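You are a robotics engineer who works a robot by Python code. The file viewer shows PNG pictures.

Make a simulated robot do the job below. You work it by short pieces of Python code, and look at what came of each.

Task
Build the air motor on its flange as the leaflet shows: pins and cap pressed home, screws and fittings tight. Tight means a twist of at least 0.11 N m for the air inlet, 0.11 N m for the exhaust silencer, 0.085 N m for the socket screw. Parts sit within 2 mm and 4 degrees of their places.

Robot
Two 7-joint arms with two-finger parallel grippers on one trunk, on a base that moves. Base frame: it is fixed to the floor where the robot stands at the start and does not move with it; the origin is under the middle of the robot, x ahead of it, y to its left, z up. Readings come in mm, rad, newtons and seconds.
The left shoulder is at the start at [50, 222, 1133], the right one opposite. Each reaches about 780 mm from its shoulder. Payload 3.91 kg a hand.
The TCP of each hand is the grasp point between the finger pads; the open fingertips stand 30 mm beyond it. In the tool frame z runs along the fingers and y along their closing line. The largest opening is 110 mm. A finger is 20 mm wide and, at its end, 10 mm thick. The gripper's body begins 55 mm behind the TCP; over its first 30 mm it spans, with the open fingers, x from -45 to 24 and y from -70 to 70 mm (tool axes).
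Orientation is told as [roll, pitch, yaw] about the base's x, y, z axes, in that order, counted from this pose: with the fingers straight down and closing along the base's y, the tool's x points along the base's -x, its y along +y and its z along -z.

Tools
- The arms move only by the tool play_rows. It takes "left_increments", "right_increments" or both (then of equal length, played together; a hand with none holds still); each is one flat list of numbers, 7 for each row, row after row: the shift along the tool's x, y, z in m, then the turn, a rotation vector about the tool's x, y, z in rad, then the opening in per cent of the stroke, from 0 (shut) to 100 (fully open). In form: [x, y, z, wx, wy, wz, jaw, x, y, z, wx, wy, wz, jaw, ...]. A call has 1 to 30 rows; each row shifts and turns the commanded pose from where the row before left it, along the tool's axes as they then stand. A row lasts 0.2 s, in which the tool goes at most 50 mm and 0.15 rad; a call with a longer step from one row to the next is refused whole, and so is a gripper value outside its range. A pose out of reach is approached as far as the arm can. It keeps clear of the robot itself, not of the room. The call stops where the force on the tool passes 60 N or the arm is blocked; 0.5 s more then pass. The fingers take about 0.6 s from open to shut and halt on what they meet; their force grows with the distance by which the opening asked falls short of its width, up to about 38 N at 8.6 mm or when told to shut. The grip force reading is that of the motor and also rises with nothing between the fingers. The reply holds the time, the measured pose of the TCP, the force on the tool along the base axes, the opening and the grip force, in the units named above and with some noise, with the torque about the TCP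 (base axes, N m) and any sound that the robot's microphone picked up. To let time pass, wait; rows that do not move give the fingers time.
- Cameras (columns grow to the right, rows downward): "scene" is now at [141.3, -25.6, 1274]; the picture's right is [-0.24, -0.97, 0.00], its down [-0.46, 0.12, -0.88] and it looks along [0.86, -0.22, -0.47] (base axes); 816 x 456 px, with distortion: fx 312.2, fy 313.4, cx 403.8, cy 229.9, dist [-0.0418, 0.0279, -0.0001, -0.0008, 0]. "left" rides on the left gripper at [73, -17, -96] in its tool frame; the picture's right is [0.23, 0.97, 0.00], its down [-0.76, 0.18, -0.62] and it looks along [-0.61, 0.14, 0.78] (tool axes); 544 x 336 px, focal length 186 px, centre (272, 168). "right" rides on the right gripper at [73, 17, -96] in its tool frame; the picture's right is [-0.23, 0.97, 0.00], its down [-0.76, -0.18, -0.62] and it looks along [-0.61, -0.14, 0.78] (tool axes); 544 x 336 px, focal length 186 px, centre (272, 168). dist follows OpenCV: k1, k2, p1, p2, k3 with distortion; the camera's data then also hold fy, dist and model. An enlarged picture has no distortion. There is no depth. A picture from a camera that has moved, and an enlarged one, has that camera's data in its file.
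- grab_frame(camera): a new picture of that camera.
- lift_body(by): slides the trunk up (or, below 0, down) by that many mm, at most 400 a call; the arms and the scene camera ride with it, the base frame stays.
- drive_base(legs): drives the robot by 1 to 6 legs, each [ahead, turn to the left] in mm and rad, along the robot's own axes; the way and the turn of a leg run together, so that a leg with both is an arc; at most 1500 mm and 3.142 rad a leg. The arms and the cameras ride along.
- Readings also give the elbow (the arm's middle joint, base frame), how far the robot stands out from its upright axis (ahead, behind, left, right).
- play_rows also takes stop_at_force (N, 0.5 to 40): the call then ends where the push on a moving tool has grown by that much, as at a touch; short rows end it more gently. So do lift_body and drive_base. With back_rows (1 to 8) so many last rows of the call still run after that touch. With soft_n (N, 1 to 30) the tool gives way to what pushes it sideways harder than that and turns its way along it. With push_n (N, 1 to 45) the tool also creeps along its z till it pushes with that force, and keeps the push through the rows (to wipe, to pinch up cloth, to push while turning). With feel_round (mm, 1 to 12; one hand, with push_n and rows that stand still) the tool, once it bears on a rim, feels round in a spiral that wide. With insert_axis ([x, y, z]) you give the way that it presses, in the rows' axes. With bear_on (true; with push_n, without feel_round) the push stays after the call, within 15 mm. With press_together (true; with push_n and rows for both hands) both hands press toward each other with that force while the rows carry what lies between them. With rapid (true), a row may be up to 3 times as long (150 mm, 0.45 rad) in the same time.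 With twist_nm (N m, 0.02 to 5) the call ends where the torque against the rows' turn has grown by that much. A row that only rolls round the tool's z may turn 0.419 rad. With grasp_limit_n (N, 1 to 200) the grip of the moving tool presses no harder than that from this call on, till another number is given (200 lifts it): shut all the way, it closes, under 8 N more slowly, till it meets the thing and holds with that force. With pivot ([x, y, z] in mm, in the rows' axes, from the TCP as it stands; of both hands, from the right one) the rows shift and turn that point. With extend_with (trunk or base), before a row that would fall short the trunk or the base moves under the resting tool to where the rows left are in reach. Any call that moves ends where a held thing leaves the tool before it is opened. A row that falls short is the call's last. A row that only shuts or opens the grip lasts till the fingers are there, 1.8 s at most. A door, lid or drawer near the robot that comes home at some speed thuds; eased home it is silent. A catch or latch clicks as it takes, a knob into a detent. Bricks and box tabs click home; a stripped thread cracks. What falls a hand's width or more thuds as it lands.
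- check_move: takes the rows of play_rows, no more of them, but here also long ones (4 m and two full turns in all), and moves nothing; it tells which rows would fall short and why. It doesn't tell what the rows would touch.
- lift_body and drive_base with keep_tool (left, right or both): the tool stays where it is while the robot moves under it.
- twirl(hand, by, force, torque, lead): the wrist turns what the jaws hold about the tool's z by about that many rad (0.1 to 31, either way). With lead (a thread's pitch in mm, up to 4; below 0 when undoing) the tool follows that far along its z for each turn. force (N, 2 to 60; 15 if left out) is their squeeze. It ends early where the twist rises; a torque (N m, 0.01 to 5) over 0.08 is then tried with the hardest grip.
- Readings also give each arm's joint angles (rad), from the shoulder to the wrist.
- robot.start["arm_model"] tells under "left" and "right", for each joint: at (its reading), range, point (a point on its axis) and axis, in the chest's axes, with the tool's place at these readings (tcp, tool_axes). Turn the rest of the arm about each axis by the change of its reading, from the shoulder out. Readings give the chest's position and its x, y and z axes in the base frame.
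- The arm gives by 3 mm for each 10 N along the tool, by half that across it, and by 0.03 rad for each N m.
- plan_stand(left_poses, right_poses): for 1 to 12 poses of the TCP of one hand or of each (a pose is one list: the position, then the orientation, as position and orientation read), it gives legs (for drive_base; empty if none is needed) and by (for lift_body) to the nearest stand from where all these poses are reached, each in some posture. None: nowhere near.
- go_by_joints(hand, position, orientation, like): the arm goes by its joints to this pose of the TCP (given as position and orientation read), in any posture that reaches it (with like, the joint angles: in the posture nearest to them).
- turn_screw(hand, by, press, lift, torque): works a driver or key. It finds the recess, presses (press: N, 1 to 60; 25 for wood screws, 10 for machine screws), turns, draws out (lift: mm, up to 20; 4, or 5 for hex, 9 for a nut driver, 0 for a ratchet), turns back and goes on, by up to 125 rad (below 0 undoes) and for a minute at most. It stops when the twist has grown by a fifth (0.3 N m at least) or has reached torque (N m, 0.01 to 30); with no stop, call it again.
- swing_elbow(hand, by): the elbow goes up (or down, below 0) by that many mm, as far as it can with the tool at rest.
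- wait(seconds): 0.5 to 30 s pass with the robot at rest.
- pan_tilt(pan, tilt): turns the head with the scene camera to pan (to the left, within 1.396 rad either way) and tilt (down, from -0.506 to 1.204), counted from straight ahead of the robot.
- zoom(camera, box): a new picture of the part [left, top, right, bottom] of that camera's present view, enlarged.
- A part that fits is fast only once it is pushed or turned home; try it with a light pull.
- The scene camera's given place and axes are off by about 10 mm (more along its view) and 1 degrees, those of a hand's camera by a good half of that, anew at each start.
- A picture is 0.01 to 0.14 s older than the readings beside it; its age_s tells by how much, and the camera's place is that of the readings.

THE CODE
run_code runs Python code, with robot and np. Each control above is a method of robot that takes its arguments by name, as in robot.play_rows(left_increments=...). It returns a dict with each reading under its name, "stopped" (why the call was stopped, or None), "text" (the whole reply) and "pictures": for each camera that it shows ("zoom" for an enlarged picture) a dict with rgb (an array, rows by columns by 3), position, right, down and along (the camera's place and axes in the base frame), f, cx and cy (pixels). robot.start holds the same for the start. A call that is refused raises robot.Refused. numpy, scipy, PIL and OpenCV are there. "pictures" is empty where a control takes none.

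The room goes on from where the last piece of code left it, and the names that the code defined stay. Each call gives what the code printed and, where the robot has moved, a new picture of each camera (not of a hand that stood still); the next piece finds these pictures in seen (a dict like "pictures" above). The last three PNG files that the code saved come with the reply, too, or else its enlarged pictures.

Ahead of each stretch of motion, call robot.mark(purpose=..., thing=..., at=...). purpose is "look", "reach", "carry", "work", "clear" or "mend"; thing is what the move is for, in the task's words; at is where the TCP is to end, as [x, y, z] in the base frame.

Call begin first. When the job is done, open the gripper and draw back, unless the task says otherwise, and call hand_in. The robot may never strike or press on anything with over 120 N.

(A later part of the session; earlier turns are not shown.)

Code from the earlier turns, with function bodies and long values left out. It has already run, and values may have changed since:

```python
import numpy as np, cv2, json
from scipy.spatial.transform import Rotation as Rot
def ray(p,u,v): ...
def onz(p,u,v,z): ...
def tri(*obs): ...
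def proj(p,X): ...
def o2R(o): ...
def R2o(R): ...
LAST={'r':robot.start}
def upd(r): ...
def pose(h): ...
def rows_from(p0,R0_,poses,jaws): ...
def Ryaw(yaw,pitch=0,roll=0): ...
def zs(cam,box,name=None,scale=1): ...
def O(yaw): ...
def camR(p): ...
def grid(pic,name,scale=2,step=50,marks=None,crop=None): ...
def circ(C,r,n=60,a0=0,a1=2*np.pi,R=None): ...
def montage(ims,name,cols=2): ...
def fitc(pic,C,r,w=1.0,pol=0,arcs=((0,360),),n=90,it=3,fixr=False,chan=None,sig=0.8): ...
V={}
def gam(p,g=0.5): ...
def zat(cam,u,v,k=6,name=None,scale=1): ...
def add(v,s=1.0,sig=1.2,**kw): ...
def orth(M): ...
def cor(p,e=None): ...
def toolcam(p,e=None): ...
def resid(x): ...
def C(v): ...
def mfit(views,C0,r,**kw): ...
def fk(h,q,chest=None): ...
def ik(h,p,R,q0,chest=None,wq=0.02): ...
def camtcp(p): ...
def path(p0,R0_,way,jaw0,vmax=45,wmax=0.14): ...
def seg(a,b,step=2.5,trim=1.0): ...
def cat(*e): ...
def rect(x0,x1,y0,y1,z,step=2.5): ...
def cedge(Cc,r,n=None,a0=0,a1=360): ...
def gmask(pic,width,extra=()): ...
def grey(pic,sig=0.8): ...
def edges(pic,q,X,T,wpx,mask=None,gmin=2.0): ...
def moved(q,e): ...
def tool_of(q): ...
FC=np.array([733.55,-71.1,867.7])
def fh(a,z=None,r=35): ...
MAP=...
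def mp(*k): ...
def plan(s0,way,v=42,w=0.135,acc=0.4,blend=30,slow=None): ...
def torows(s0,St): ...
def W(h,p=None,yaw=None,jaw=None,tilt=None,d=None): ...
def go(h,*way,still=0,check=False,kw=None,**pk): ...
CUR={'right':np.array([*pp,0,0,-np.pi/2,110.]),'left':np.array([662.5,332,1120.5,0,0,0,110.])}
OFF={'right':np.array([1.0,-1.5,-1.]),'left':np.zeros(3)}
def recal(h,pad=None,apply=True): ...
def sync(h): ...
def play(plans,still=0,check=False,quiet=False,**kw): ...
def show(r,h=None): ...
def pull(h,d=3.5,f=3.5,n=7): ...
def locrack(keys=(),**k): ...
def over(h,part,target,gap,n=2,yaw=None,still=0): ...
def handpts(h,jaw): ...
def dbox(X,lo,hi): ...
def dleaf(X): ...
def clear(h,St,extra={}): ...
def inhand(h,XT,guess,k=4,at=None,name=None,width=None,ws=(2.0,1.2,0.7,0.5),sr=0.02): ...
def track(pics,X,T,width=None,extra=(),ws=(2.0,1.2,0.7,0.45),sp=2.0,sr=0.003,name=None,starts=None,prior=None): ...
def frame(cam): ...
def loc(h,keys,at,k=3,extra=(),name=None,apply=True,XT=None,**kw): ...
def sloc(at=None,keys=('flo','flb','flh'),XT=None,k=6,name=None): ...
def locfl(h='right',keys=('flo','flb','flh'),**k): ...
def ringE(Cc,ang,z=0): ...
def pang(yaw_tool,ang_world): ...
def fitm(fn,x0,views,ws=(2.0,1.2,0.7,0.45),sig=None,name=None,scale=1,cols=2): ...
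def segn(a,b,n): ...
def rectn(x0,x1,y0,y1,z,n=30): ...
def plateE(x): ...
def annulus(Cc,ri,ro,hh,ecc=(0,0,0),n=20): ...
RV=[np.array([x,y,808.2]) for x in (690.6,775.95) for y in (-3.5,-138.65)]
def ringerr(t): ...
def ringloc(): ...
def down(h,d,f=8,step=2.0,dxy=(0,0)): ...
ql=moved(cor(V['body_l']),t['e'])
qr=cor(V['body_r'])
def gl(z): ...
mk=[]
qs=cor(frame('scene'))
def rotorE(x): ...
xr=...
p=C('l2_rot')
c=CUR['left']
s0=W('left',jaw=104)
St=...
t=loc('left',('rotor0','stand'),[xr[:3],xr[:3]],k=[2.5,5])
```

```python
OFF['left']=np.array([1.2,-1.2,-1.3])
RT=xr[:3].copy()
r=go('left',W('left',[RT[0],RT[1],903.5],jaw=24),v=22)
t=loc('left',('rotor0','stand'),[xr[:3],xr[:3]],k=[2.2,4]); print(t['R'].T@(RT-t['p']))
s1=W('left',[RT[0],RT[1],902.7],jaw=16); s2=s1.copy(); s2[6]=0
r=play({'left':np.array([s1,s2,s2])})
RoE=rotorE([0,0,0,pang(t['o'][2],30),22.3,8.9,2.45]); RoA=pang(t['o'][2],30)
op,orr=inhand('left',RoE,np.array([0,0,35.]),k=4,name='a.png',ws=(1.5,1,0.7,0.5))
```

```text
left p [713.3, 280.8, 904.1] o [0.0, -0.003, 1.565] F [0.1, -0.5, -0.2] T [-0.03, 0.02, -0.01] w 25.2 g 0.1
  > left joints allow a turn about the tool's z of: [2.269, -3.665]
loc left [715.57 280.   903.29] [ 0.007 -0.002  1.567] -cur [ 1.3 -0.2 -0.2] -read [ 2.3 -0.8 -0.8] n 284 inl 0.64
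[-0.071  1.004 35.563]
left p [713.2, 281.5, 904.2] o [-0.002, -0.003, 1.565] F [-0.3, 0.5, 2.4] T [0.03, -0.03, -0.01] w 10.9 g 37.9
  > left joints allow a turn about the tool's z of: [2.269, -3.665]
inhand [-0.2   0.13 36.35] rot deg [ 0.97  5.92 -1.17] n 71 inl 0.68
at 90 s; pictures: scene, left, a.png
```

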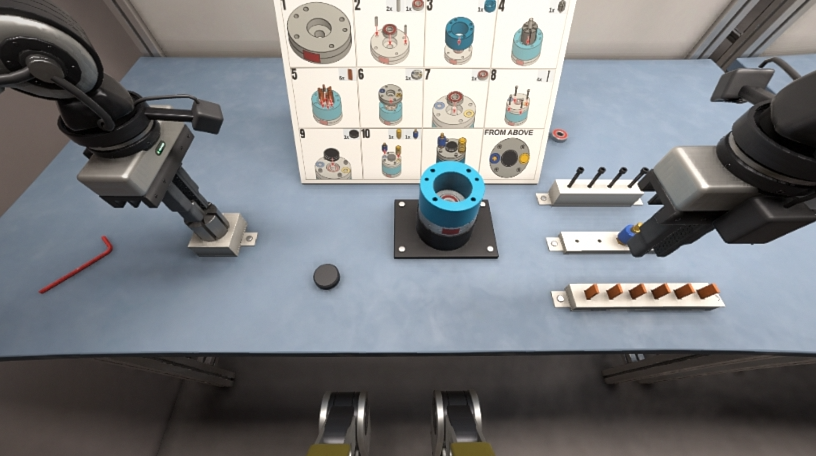

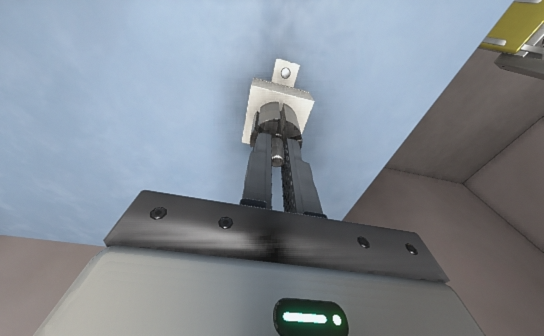

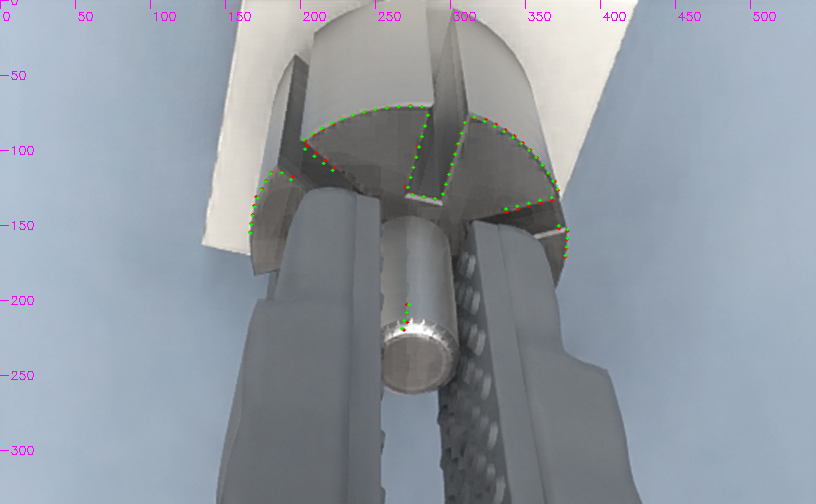

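```python
sync('left'); c=CUR['left']; op=np.array([-0.1,0.1,35.5])
robot.mark(purpose='carry',thing='rotor',at=[FC[0],FC[1],943])
St=plan(c,[W('left',[c[0],c[1],1030],yaw=np.pi/2),W('left',[FC[0]-2,FC[1],1040],yaw=np.pi/2),W('left',[FC[0]-2,FC[1],1022],yaw=np.pi/2)],blend=[70,15],v=36,acc=0.3)
print(St[:8,:3].round()); clear('left',St)
r=play({'left':St},still=1)
RTOP=FC+[0,0,40.1]
MAP['ringF']=ringE(RTOP,0)
heldO=[np.concatenate([circ(op,23,20),circ(op+[0,0,40.5],23,20)]),np.concatenate([circ(op+[0,0,40],6.5,10),circ(op+[0,0,70],6.5,10)])]
t=loc('left',('ringF',),[RTOP,RTOP+[0,-20,0]],k=[3,4.5],extra=heldO)
z=zat('scene',*proj(cor(frame('scene')),FC+[0,0,70]),k=3.6); ts=track([z],*MAP['ringF'],sr=0.001,sp=1.5); qs=ts['q'][0]
Pt=t['p']+t['R']@op
grid(z,'a.png',2,crop=[280,0,560,400],marks=[proj(qs,circ(Pt,22.4,30)),proj(qs,circ(Pt-[0,0,40],22.4,30)),(proj(qs,circ(Pt-[0,0,60],6,16)),(255,0,0)),(proj(qs,MAP['ringF'][0][::3]),(255,255,0))])
```

```text
[[ 714.  280.  908.]
 [ 714.  280.  923.]
 [ 714.  280.  948.]
 [ 714.  279.  981.]
 [ 715.  265. 1012.]
 [ 717.  235. 1029.]
 [ 718.  201. 1032.]
 [ 720.  166. 1033.]]
clearance {'rotor': 0}
left p [732.0, -71.4, 1023.1] o [0.003, 0.002, 1.578] F [0.0, 0.3, -4.2] T [0.01, 0.0, 0.01] w 10.9 g 38.3
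  > left joints allow a turn about the tool's z of: [2.793, -3.665]
loc left [ 732.52  -74.27 1022.28] [ 0.003 -0.001  1.578] -cur [ 1.  -3.2  0.3] -read [ 0.5 -2.9 -0.8] n 409 inl 0.58
at 94 s; pictures: scene, left, a.png
```

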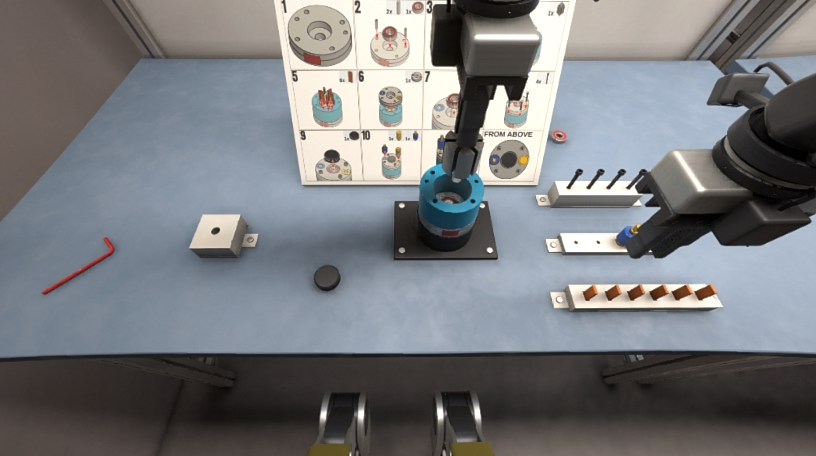

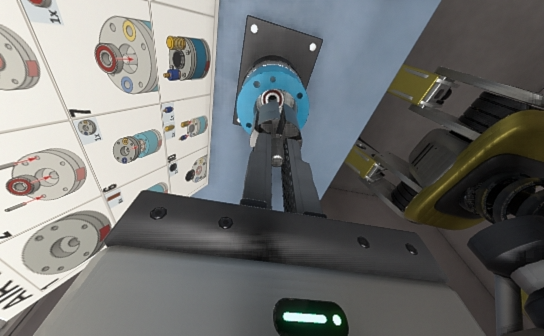

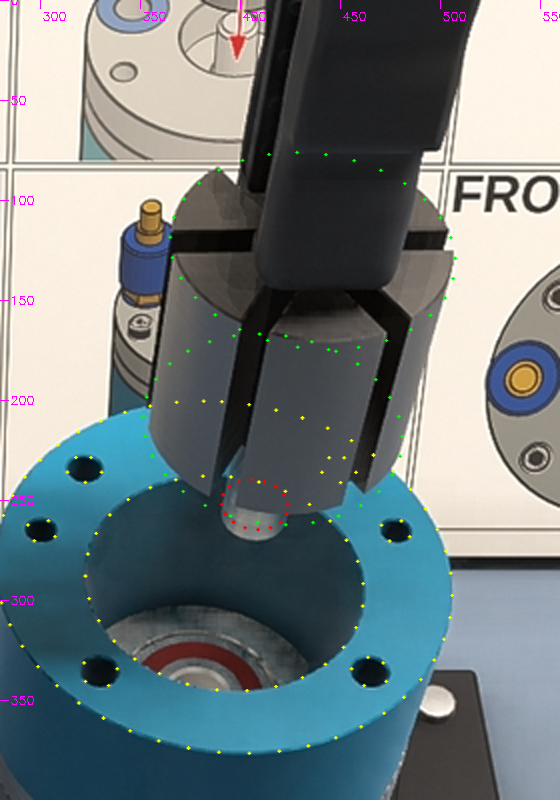

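```python
zs_=zat('scene',*proj(cor(frame('scene')),FC+[0,0,-8]),k=4.5); ts=track([zs_],*cat(MAP['riv'],rectn(680.2,789,-150.5,9,804.8)),sr=0.001,sp=1.5); print('scene',ts['e'],ts['inl']); es=ts['e']
tl=loc('left',('riv','seal'),[RV[1],RV[3],FC],k=[6,6,6],extra=heldO,apply=False); el=tl['e']
zr=t['pics'][0]
views=[(z,moved(cor(z),es),None),(zr,moved(cor(zr),el),gmask(zr,10.9,heldO))]
xg=fitm(lambda x: ringE(x[:3],x[3]),[*RTOP,0],views,ws=(1.5,1,0.6,0.45))
Pt=tl['p']+tl['R']@op
def rotorB(x):
    Rr=Rot.from_rotvec([np.radians(x[4]),np.radians(x[5]),0]).as_matrix()
    X,T=cat(rotorE([0,0,0,x[3],22.3,8.9,2.45]),*[cedge([0,0,-x[6]],22.3,8,30+60*k+9+x[3]-30,30+60*k+55+x[3]-30) for k in (1,2,3)])
    return X@Rr.T+x[:3],T@Rr.T
zh=zat('left',275,125,k=4); qs=views[0][1]
m=np.zeros(z['rgb'].shape[:2],np.uint8); b=np.array([[x,y,zz] for x in (-11,11) for y in (-16,16) for zz in (-55,31)]); cv2.fillConvexPoly(m,cv2.convexHull(proj(qs,b@tl['R'].T+tl['p']).astype(np.int32)),1)
xo=fitm(rotorB,[Pt[0]+1,Pt[1],Pt[2]+1,30,0,0,39.5],[(z,qs,m>0),(zh,moved(cor(zh),el),gmask(zh,10.9))],sig=[2,2,2,2,.5,.5,.5],name='a.png')
print('rotor top in tool',tl['R'].T@(xo[:3]-tl['p']),'rel FC',xo[:3]-FC)
```

```text
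scene [ 0.419  0.021 -0.647  0.    -0.    -0.   ] 0.5904255319148937
loc left [ 732.3   -73.73 1022.47] [0.004 0.    1.577] -cur [-0.2  0.5  0.2] -read [ 0.3 -2.3 -0.6] n 94 inl 0.89
fit [733.14 -70.36 907.88  -0.2 ] n 479 inl 0.64
fit [732.34 -73.24 987.88  30.67  -0.29  -0.27  39.12] n 196 inl 0.58
rotor top in tool [-0.499 -0.191 34.589] rel FC [ -1.213  -2.144 120.182]
at 94 s; pictures: a.png
```

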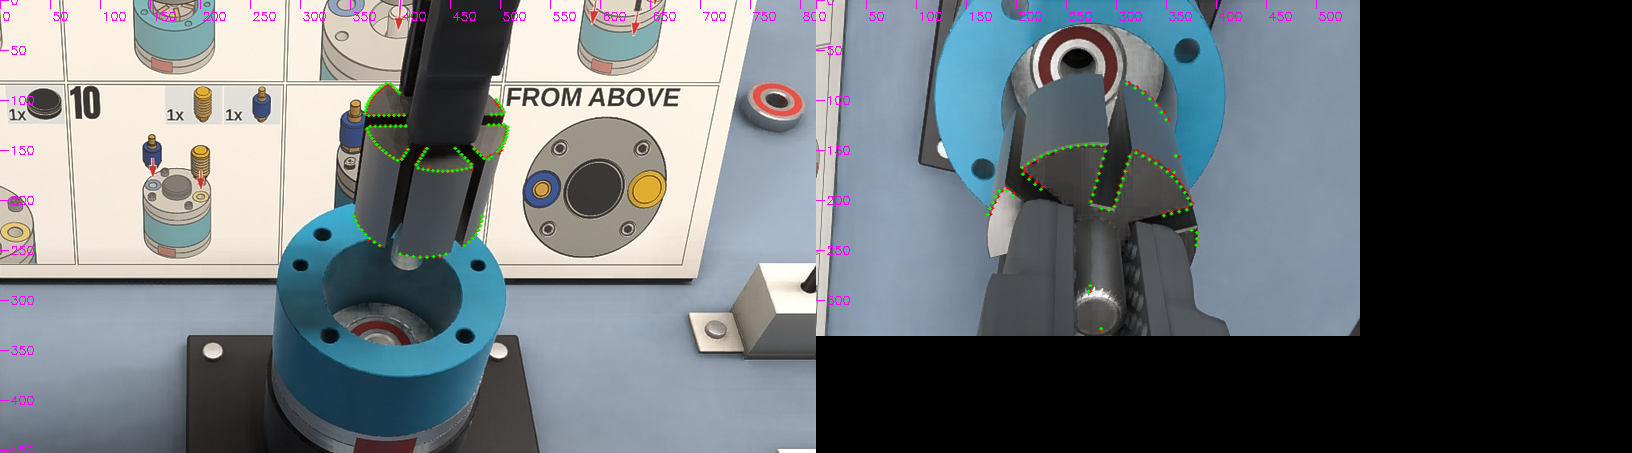

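```python
op=np.array([-0.45,-0.15,34.7]); CUR['left'][:3]=tl['p']
RTOP=xg[:3].copy(); MAP['ringF']=ringE(RTOP,xg[3])
s=W('left',[0,0,0],yaw=np.pi/2-0.012); s[:3]=FC+[-1.0,0.2,0]+[0,0,39.1+25.5+3]-o2R(s[3:6])@op
s1=s.copy(); s1[2]=CUR['left'][2]-14
St=np.concatenate([np.linspace(CUR['left'],s1,4)[1:],np.linspace(s1,s,9)[1:]])
r=play({'left':St},still=1,stop_at_force=6)
t=loc('left',('ringF','riv'),[RTOP,RV[1],RV[3]],k=[2.6,6,6],extra=heldO)
print('rotor top - FC',t['p']+t['R']@op-FC,'tip',t['p']+t['R']@(op+[0,0,64.6])-FC)
z=zat('scene',*proj(cor(frame('scene')),FC+[0,0,45]),k=6); grid(z,'a.png',1,crop=[180,0,640,453])
```

```text
left p [730.4, -68.0, 968.6] o [0.005, 0.002, 1.567] F [0.0, -0.4, -4.2] T [0.04, 0.0, 0.0] w 10.9 g 38.2
  > left joints allow a turn about the tool's z of: [2.793, -3.665]
loc left [730.99 -69.21 968.67] [0.004 0.005 1.569] -cur [-1.4  2.1 -1.3] -read [ 0.6 -1.2  0.1] n 238 inl 0.71
rotor top - FC [-2.536  2.176 66.27 ] tip [-2.772  1.881  1.671]
at 96 s; pictures: scene, left, a.png
```

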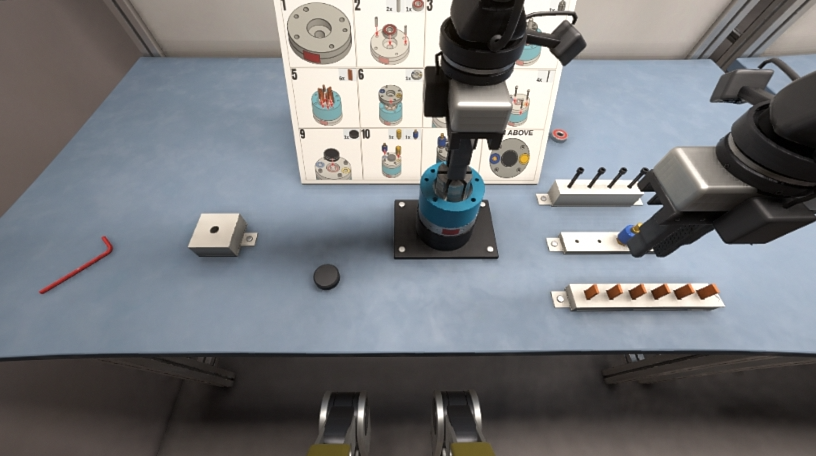

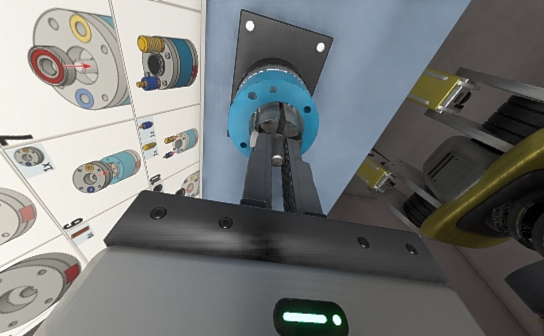

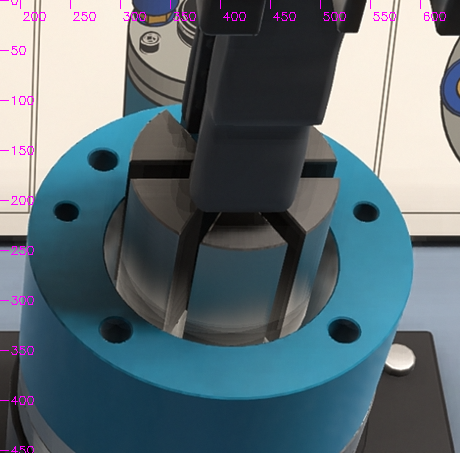

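```python
def rloc():
    t=loc('left',('ringF','riv'),[RTOP,RV[1],RV[3]],k=[2.6,6,6],extra=heldO)
    e=t['p']+t['R']@(op+[0,0,64.6])-FC; print('tip',e.round(2)); return t,e
r=upd(robot.wait(seconds=1.0)); t,e=rloc()
r=play({'left':np.array([W('left',d=[-e[0]*0.9,-e[1]*0.9,0])])},still=2); t,e=rloc()
grid(t['pics'][0],'a.png',0.5,step=0)
```

```text
loc left [730.75 -69.32 968.83] [0.004 0.004 1.568] -cur [-0.2 -0.1  0.2] -read [ 0.5 -1.2 -0.3] n 237 inl 0.69
tip [-3.02  1.83  1.83]
left p [731.4, -69.9, 970.6] o [0.005, 0.002, 1.567] F [-0.6, 0.0, -4.7] T [-0.01, 0.01, -0.02] w 10.9 g 37.9
  > left joints allow a turn about the tool's z of: [2.793, -3.665]
loc left [733.08 -71.31 969.62] [0.004 0.004 1.569] -cur [-0.4 -0.4  0.8] -read [ 1.7 -1.4 -1. ] n 221 inl 0.73
tip [-0.73 -0.19  2.62]
at 98 s; pictures: scene, a.png
```

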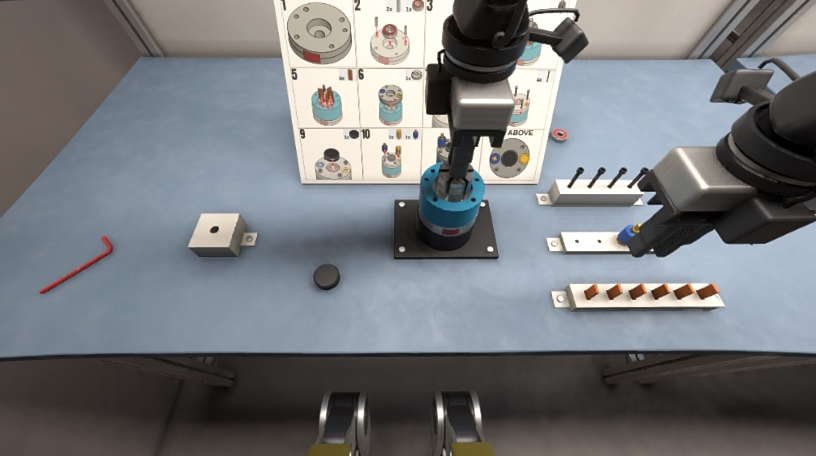

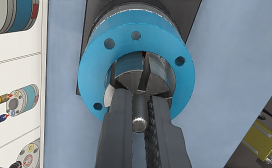

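```python
r=down('left',31,f=8,step=2,dxy=(0.6,0.2))
t,e=rloc()
z=zat('scene',*proj(cor(frame('scene')),FC+[0,0,45]),k=6); grid(z,'a.png',1,crop=[180,0,640,453])
```

```text
left p [733.4, -70.6, 943.2] o [0.006, -0.004, 1.568] F [-1.0, 0.8, -2.8] T [0.02, 0.03, -0.02] w 10.9 g 38.0
  > left joints allow a turn about the tool's z of: [2.793, -3.491]
  > stopped in row 17 (left hand): the force on the tool changed by as much as was asked; the commanded pose now lies on the row's line, as far along as the tool got
went down 27.4
loc left [733.67 -71.05 942.45] [ 0.003 -0.001  1.57 ] -cur [-0.9  0.8  0.5] -read [ 0.3 -0.4 -0.8] n 199 inl 0.82
tip [ -0.06   0.59 -24.55]
at 102 s; pictures: scene, left, a.png
```

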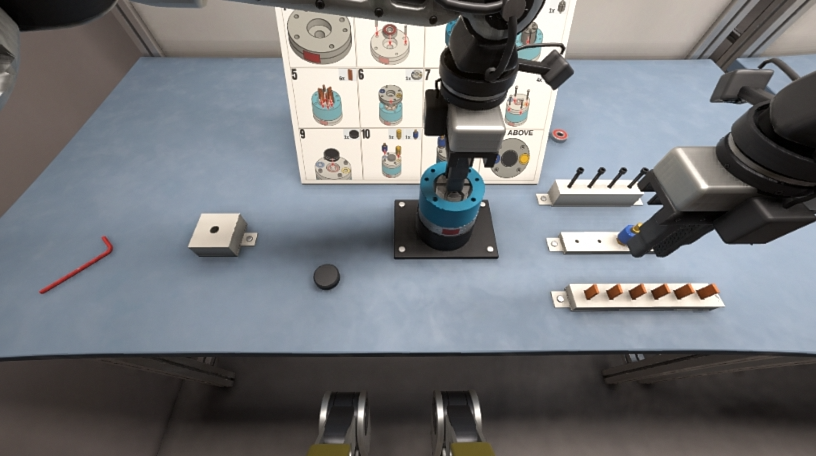

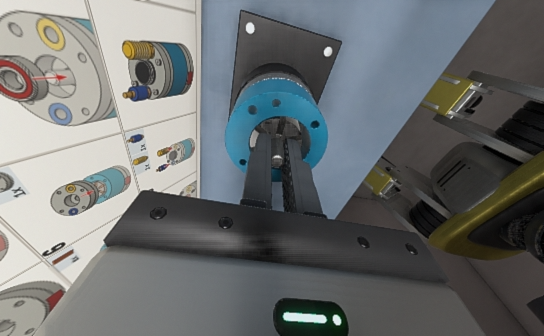

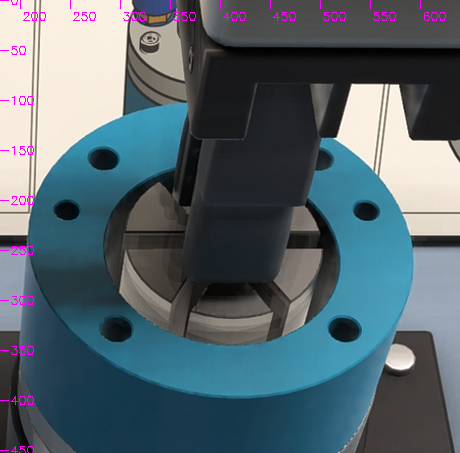

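```python
tr=loc('right',('vanrack','pinrack'),[[613,-290,820],[613,-390,820],[703,-290,809]],k=[4,4,3]); 
print(tri((C('s2_van'),229,202),(C('r2_van'),675/1.5,179/1.5)),tri((C('s2_van'),236,240),(C('r2_van'),675/1.5,122/1.5)))
def vaneE(c,hw=6.5,ht=2.0,ang=0):
    u=np.array([np.cos(ang),np.sin(ang),0]); v=np.array([-u[1],u[0],0]); c=np.array(c,float)
    return cat(*[segn(c-u*hw+v*s*ht,c+u*hw+v*s*ht,10) for s in (1,-1)],*[segn(c+u*s*hw-v*ht*.8,c+u*s*hw+v*ht*.8,4) for s in (1,-1)])
def vanesE(x): return cat(*[vaneE([x[0],x[1]-k*x[2],x[3]],x[4],x[5]) for k in range(6)])
views=[(V['s2_van'],C('s2_van'),None),(V['r2_van'],C('r2_van'),None)]+[(p,q,None) for p,q in zip(tr['pics'][:2],tr['q'][:2])]
xv=fitm(vanesE,[613,-261.5,32,839,6.5,2],views,ws=(1.5,1,0.6,0.4),name='a.png',sig=[2,2,.5,2,.5,.3])
```

```text
loc right [ 626.02 -277.97  953.62] [ 0.005  0.003 -3.138] -cur [ 1.  -3.   3.6] -read [ 0.4 -2.4 -1.1] n 368 inl 0.86
(array([ 619.298, -261.967,  842.402]), [0.92, 0.92]) (array([ 607.323, -260.875,  841.192]), [0.46, 0.46])
fit [ 612.83 -261.3    32.04  841.1     6.25    1.85] n 556 inl 0.56
at 102 s; pictures: a.png
```

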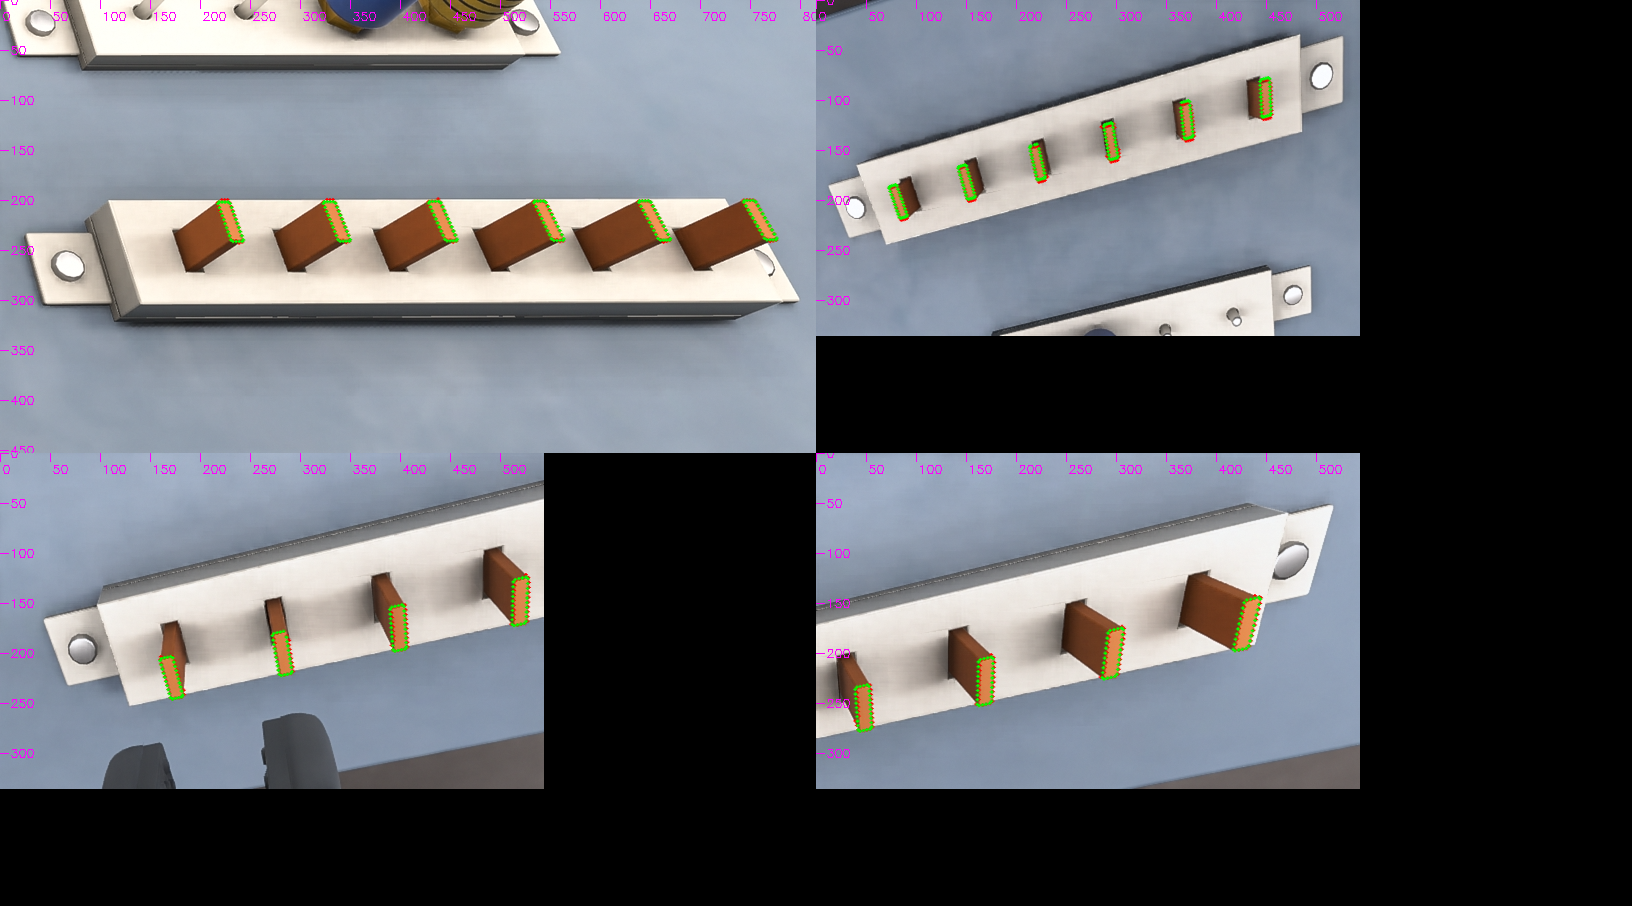

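```python
VT=[np.array([xv[0],xv[1]-k*xv[2],xv[3]]) for k in range(6)]
c=CUR['left']; s0=W('left',jaw=24)
Sl=np.concatenate([[s0],plan(s0,[W('left',[c[0],c[1],1005],jaw=26),W('left',[650,200,1010],yaw=1.2,jaw=50)],blend=[28],v=40)])
off=4.0
Sr=plan(CUR['right'],[W('right',[VT[0][0]-off,VT[0][1],895],yaw=-np.pi,jaw=14),W('right',[VT[0][0]-off,VT[0][1],863],yaw=-np.pi,jaw=14)],v=22)
play({'left':Sl,'right':Sr},check=True)
robot.mark(purpose='reach',thing='first vane',at=[VT[0][0]-off,VT[0][1],862])
r=play({'left':Sl,'right':Sr})
def vloc(k,keys=('vanrack','pinrack'),**kw):
    XT=cat(mp(*keys),*[vaneE(VT[j],6.4,1.9) for j in range(k,6)])
    return loc('right',None,[VT[k]+[0,0,-12],VT[k]+[0,-20,-12],[690,VT[k][1],809]],k=[5,2.2,2.2],XT=XT,**kw)
tv=vloc(0,name='b.png'); print(tv['R'].T@(VT[0]-tv['p']))
z=zat('scene',*proj(cor(frame('scene')),FC+[0,0,35]),k=6); V['s_rot']=z
zs_=zat('scene',*proj(cor(frame('scene')),FC+[0,0,-30]),k=6); ts=track([zs_],*MAP['riv'],sr=0.0005,sp=1.0); print(ts['e'],ts['inl']); qs=moved(cor(z),ts['e'])
def topE(x): return cat(ringE(x[:3],x[3]),rotorE([x[4],x[5],x[2]+x[6],x[7],x[8],x[9],x[10]]))
xt=fitm(topE,[*RTOP,-0.2,FC[0],FC[1],-0.2,30,22.3,8.9,2.45],[(z,qs,None)],ws=(1.5,1,0.6,0.4),sig=[1,1,.1,1,1,1,.1,3,.3,.3,.2])
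grid(z,'a.png',3,crop=[240,90,580,370],marks=[proj(qs,topE(xt)[0])])
```

```text
12 rows: every row is in reach
left p [653.6, 200.2, 1011.1] o [0.001, 0.001, 1.201] F [0.2, -0.3, 1.0] T [-0.01, 0.04, 0.02] w 50.0 g 0.1
  > left joints allow a turn about the tool's z of: [2.269, -3.665]
  > right joints allow a turn about the tool's z of: [1.745, -4.189]
right p [607.5, -260.4, 863.2] o [0.007, -0.001, -3.139] F [-0.2, 0.6, 0.3] T [0.0, 0.0, 0.03] w 14.4 g 0.1
  > left joints allow a turn about the tool's z of: [2.269, -3.665]
  > right joints allow a turn about the tool's z of: [1.745, -4.189]
loc right [ 607.9  -262.57  861.77] [ 0.007 -0.    -3.137] -cur [-0.9 -1.3 -1.2] -read [ 0.4 -2.2 -1.4] n 382 inl 0.78
[ 4.937 -1.396 20.658]
[ 0.103  0.078 -0.498  0.     0.     0.   ] 0.5569620253164557
fit [733.18 -70.43 907.91  -0.05 733.71 -71.32  -0.2   29.93  21.87   8.91   2.59] n 492 inl 0.92
at 105 s; pictures: scene, right, left, b.png, a.png
```

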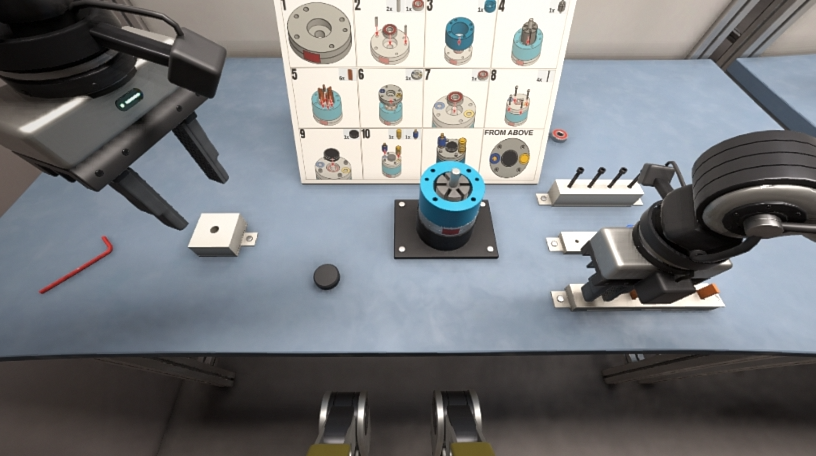

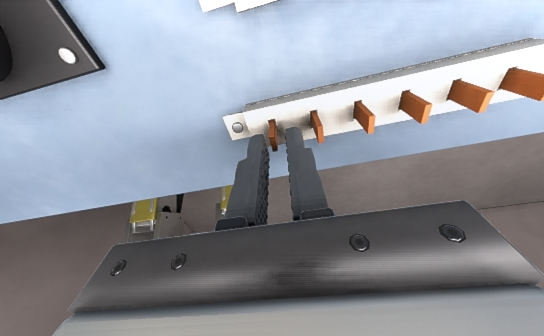

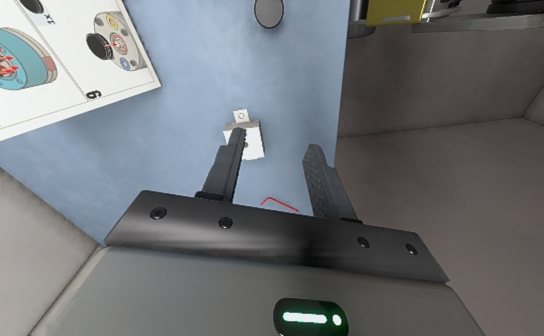

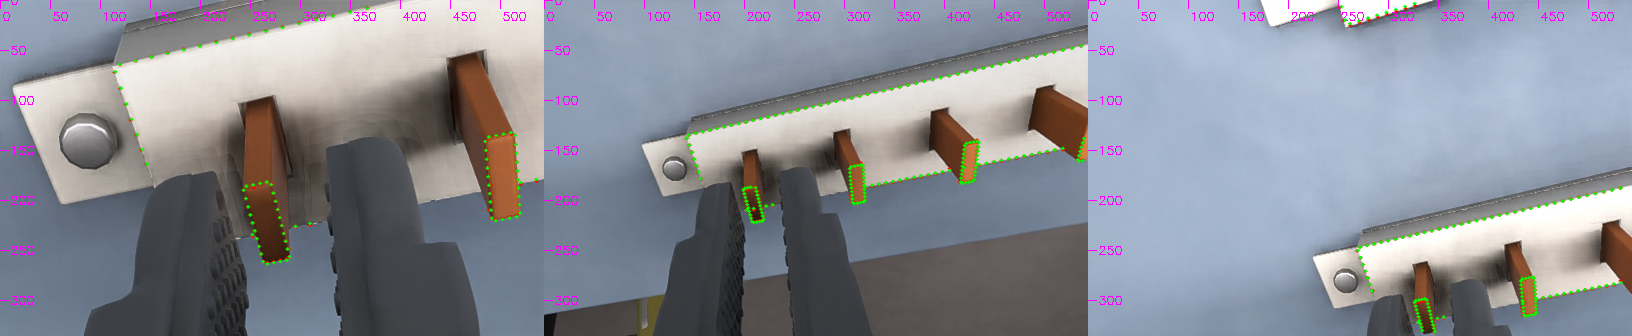

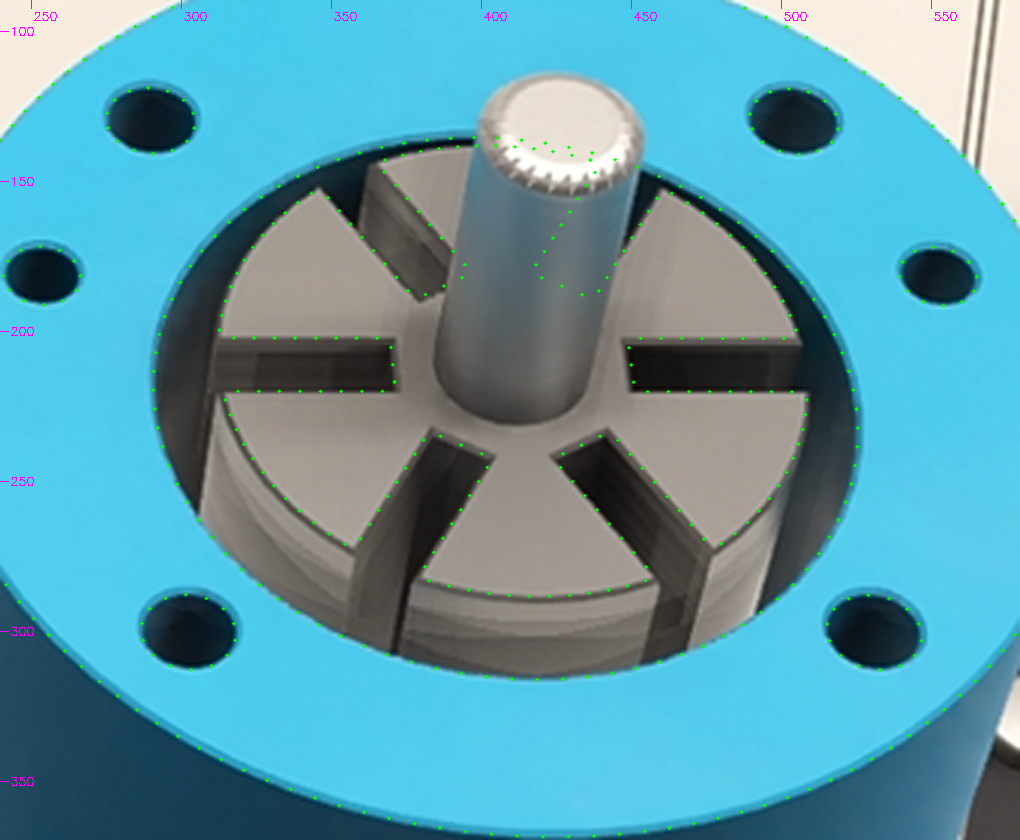

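```python
RTOP=xt[:3].copy(); ROT=np.array([xt[4],xt[5],xt[2]+xt[6]]); RANG=xt[7]
MAP['ringF']=ringE(RTOP,xt[3]); MAP['rotorF']=rotorE([*ROT,RANG,21.87,8.91,2.59])
SHAFT=np.concatenate([circ(ROT,6.8,12),circ(ROT+[0,0,26.5],6.8,12)])
def vgrip(k,off,tv):
    s1=W('right',[VT[k][0]-off,VT[k][1],862],yaw=-np.pi,jaw=8); s2=s1.copy(); s2[6]=0
    play({'right':np.array([s1,s2,s2])},quiet=True)
    tv=vloc(k+1); g=tv['R'].T@(VT[k]-tv['p']); print('vane in tool by rack',g.round(2),'w',LAST['r']['right_width'])
    return g,tv
vp,tv=vgrip(0,4.0,tv)
z=zat('right',276,140); q=toolcam(z)
def vane3(vp,L=39.5,hw=6.4,ht=1.9):
    Rf=np.diag([1.,-1,-1]); return np.concatenate([vaneE([0,0,0],hw,ht)[0]@Rf+vp,vaneE([0,0,-L],hw,ht)[0][-8:]@Rf+vp])
grid(gam(z,0.7),'a.png',2,crop=[200,0,360,300],marks=[proj(q,vane3([vp[0],0,vp[2]]))])
```

```text
loc right [ 609.29 -260.91  862.71] [ 0.008  0.002 -3.137] -cur [0.5 0.4 0.7] -read [ 0.2 -2.6 -1.6] n 446 inl 0.82
vane in tool by rack [ 3.5   0.24 21.63] w 3.2
at 106 s; pictures: scene, right, a.png
```

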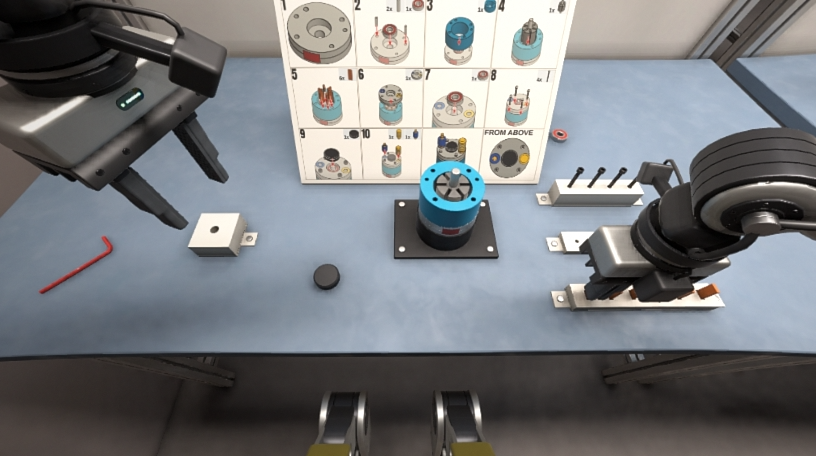

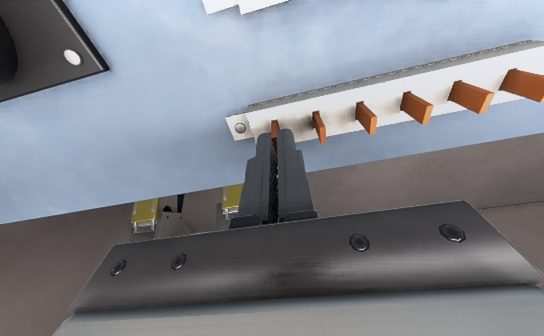

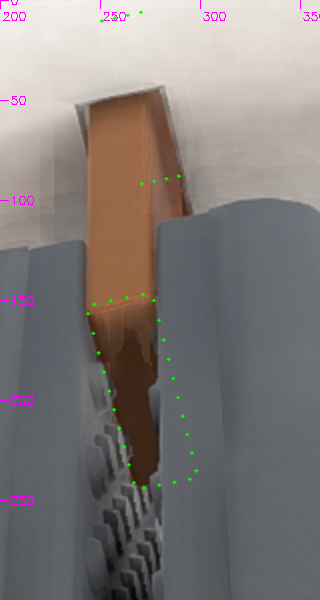

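```python
def setori(h,t,g=0.7):
    o=0.5*(t['o'][:2]+np.array(t['read'][h+'_orientation'][:2])); CUR[h][3:5]+=g*(o-CUR[h][3:5])
    dy=(t['o'][2]-CUR[h][5]+np.pi)%(2*np.pi)-np.pi; CUR[h][5]+=g*dy
def slot(th,r=16.3):
    a=np.radians(th+RANG-30); return ROT+r*np.array([np.cos(a),np.sin(a),0])
def vcarry(th,yaw,vp,r=16.3,hi=990):
    c=CUR['right']; tip=np.array([vp[0],0,vp[2]+39.5]); tg=slot(th,r)+[0,0,7]-Ryaw(yaw)@tip
    robot.mark(purpose='carry',thing='vane',at=(tg-[0,0,36]).tolist())
    St=plan(c,[W('right',[c[0],c[1],hi-5],yaw=c[5]),W('right',[tg[0],tg[1],hi+12],yaw=yaw),W('right',tg,yaw=yaw)],blend=[80,14],v=38,acc=0.35)
    B=np.array([s[:3]+o2R(s[3:6])@tip for s in St]); d=np.hypot(*(B[:,:2]-FC[:2]).T)
    assert B[d<52,2].min()>911, B
    assert np.all((d>14)|(B[:,2]>938)), B
    play({'right':St},still=1,quiet=True); return tip
def tloc(tip,extra=()):
    p,R=pose('right'); ex=[(SHAFT-p-OFF['right'])@R]+list(extra)
    if tip is not None: ex.append(np.array([[tip[0]+x,y,z] for x in (-7.5,7.5) for y in (-3,3) for z in (20,tip[2]+1)]))
    return loc('right',('ringF','rotorF'),[RTOP,ROT],k=[2.8,5],extra=ex)
def verr(t,tip,th,r):
    Pw=t['p']+t['R']@tip; a=np.radians(th+RANG-30); u=np.array([np.cos(a),np.sin(a),0]); v=np.array([-u[1],u[0],0]); e=Pw-slot(th,r)
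    dy=(np.degrees(t['o'][2]-a)+90)%180-90
    print('   radial %.2f across %.2f gap %.2f yaw %.2f'%(e@u,e@v,e[2],dy)); return e,e@u,e@v,dy
setori('right',tv)
tip=vcarry(210,np.radians(-150),vp)
t=tloc(tip); verr(t,tip,210,16.3)
z=t['pics'][1]; q=toolcam(z)
zz=zat('scene',*proj(cor(frame('scene')),FC+[0,0,55]),k=6); ts=track([zz],*MAP['ringF'],sr=0.0005,sp=1.0); qs=ts['q'][0]
V3=vane3([vp[0],0,vp[2]]); Vb=vaneE([0,0,0],6.4,1.9)[0]+tip
montage([grid(gam(z,0.7),None,2.5,crop=[150,20,400,260],marks=[proj(q,V3),(proj(t['q'][1],MAP['rotorF'][0]),(255,0,0))]),grid(gam(zz,0.7),None,2.5,crop=[300,120,550,360],marks=[proj(qs,Vb@t['R'].T+t['p'])])],'a.png')
```

```text
loc right [718.88 -78.98 976.13] [-0.002 -0.003 -2.619] -cur [2.3 2.2 0.3] -read [ 1.  -0.8 -1.1] n 766 inl 0.66
   radial -2.95 across -0.86 gap 7.29 yaw 0.03
at 108 s; pictures: scene, right, a.png
```

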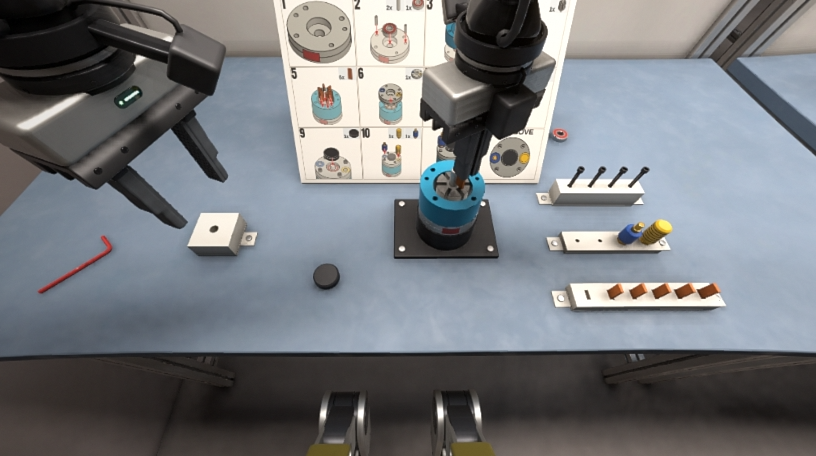

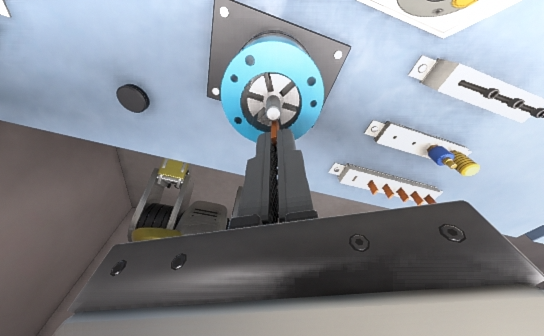

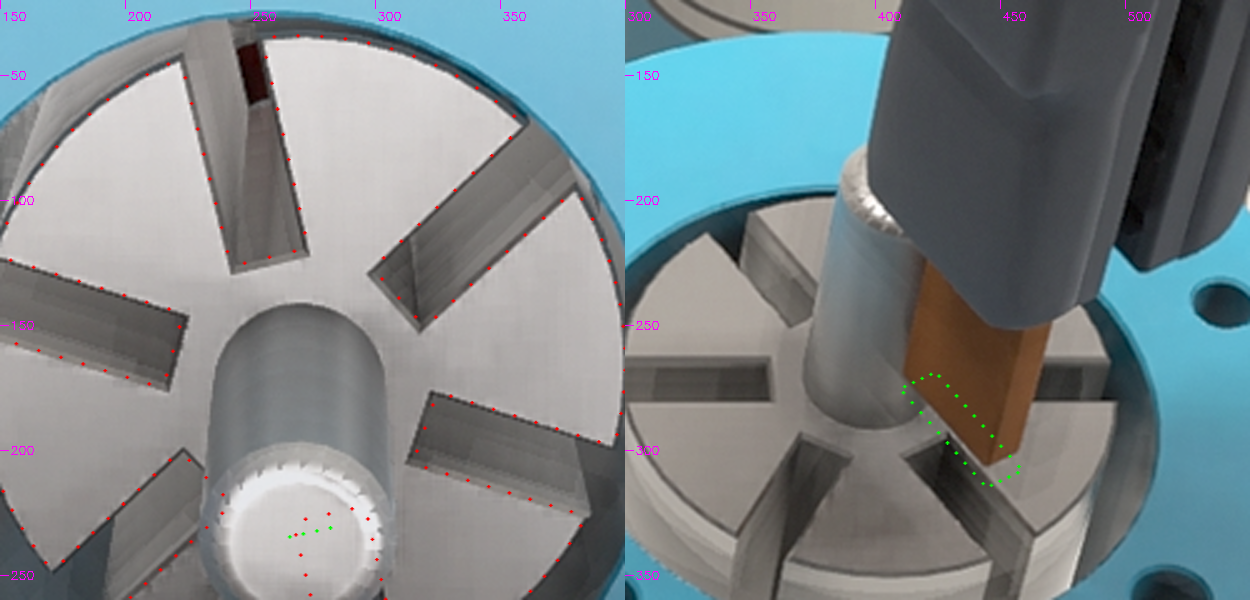

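```python
VL=37.5; tip=np.array([vp[0],0,vp[2]+VL])
def vfix(t,tip,th,r,gap,n=2,gain=1.0):
    e,er,ea,dy=verr(t,tip,th,r); s=CUR['right'].copy(); s[:2]-=gain*e[:2]; s[2]+=gap-e[2]
    if abs(dy)>0.6: s[5]-=np.radians(dy)
    St=np.linspace(CUR['right'],s,n+1)[1:]; St[:,:2]=s[:2]
    play({'right':St},still=1,quiet=True); t=tloc(tip); return (t,)+verr(t,tip,th,r)
def sview(t,tip,name='a.png'):
    zz=zat('scene',*proj(cor(frame('scene')),FC+[0,0,50]),k=6); ts=track([zz],*MAP['ringF'],sr=0.0005,sp=1.0); qs=ts['q'][0]
    Vb=vaneE([0,0,0],6.4,1.9)[0]+tip; u,v=proj(qs,t['p']+t['R']@tip)
    return grid(gam(zz,0.7),name,3,crop=[u-70,v-70,u+70,v+60],marks=[proj(qs,Vb@t['R'].T+t['p'])])
t,e,er,ea,dy=vfix(t,tip,210,16.5,2.5)
_=sview(t,tip)
```

```text
radial -3.16 across -0.85 gap 9.29 yaw 0.03
loc right [715.46 -81.85 968.27] [-0.    -0.005 -2.619] -cur [-1.1 -0.6 -1.1] -read [ 1.7 -2.5 -1.3] n 737 inl 0.63
   radial 1.35 across 0.01 gap 1.43 yaw 0.01
at 109 s; pictures: scene, right, a.png
```

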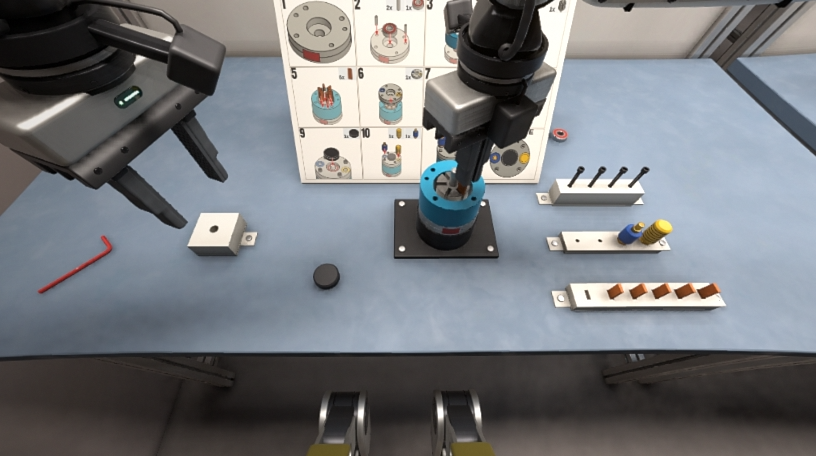

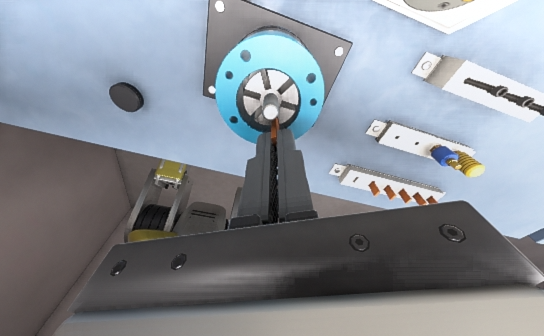

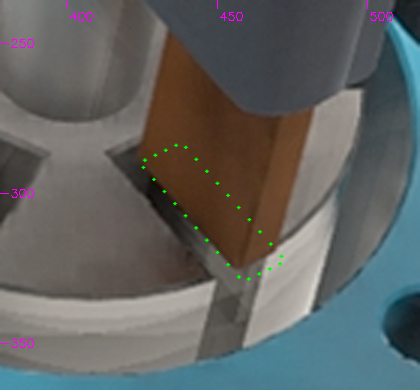

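```python
def vinsert(dxy=(0,0),f=4):
    s=CUR['right']; d=s[2]-940.5; zs=[0.8,1.7,2.8,4.2,6.5]; zs+=list(np.linspace(6.5,d,6)[1:])
    St=np.array([s+np.array([dxy[0],dxy[1],-z,0,0,0,0]) for z in zs])
    r=play({'right':St},stop_at_force=f); t=tloc(tip); return r,t
r,t=vinsert(dxy=(0.4,0.23)); verr(t,tip,210,16.3)
_=sview(t,tip-[0,0,27])
```

```text
right p [714.3, -80.4, 941.0] o [0.002, -0.003, -2.618] F [0.2, 0.6, -0.8] T [-0.03, 0.0, -0.03] w 3.2 g 38.1
  > right joints allow a turn about the tool's z of: [2.094, -3.84]
loc right [715.81 -81.84 941.1 ] [-0.001 -0.004 -2.619] -cur [-0.  -0.2  0.6] -read [ 1.5 -1.4  0.1] n 622 inl 0.57
   radial 1.20 across 0.12 gap -25.74 yaw 0.03
at 111 s; pictures: scene, right, a.png
```

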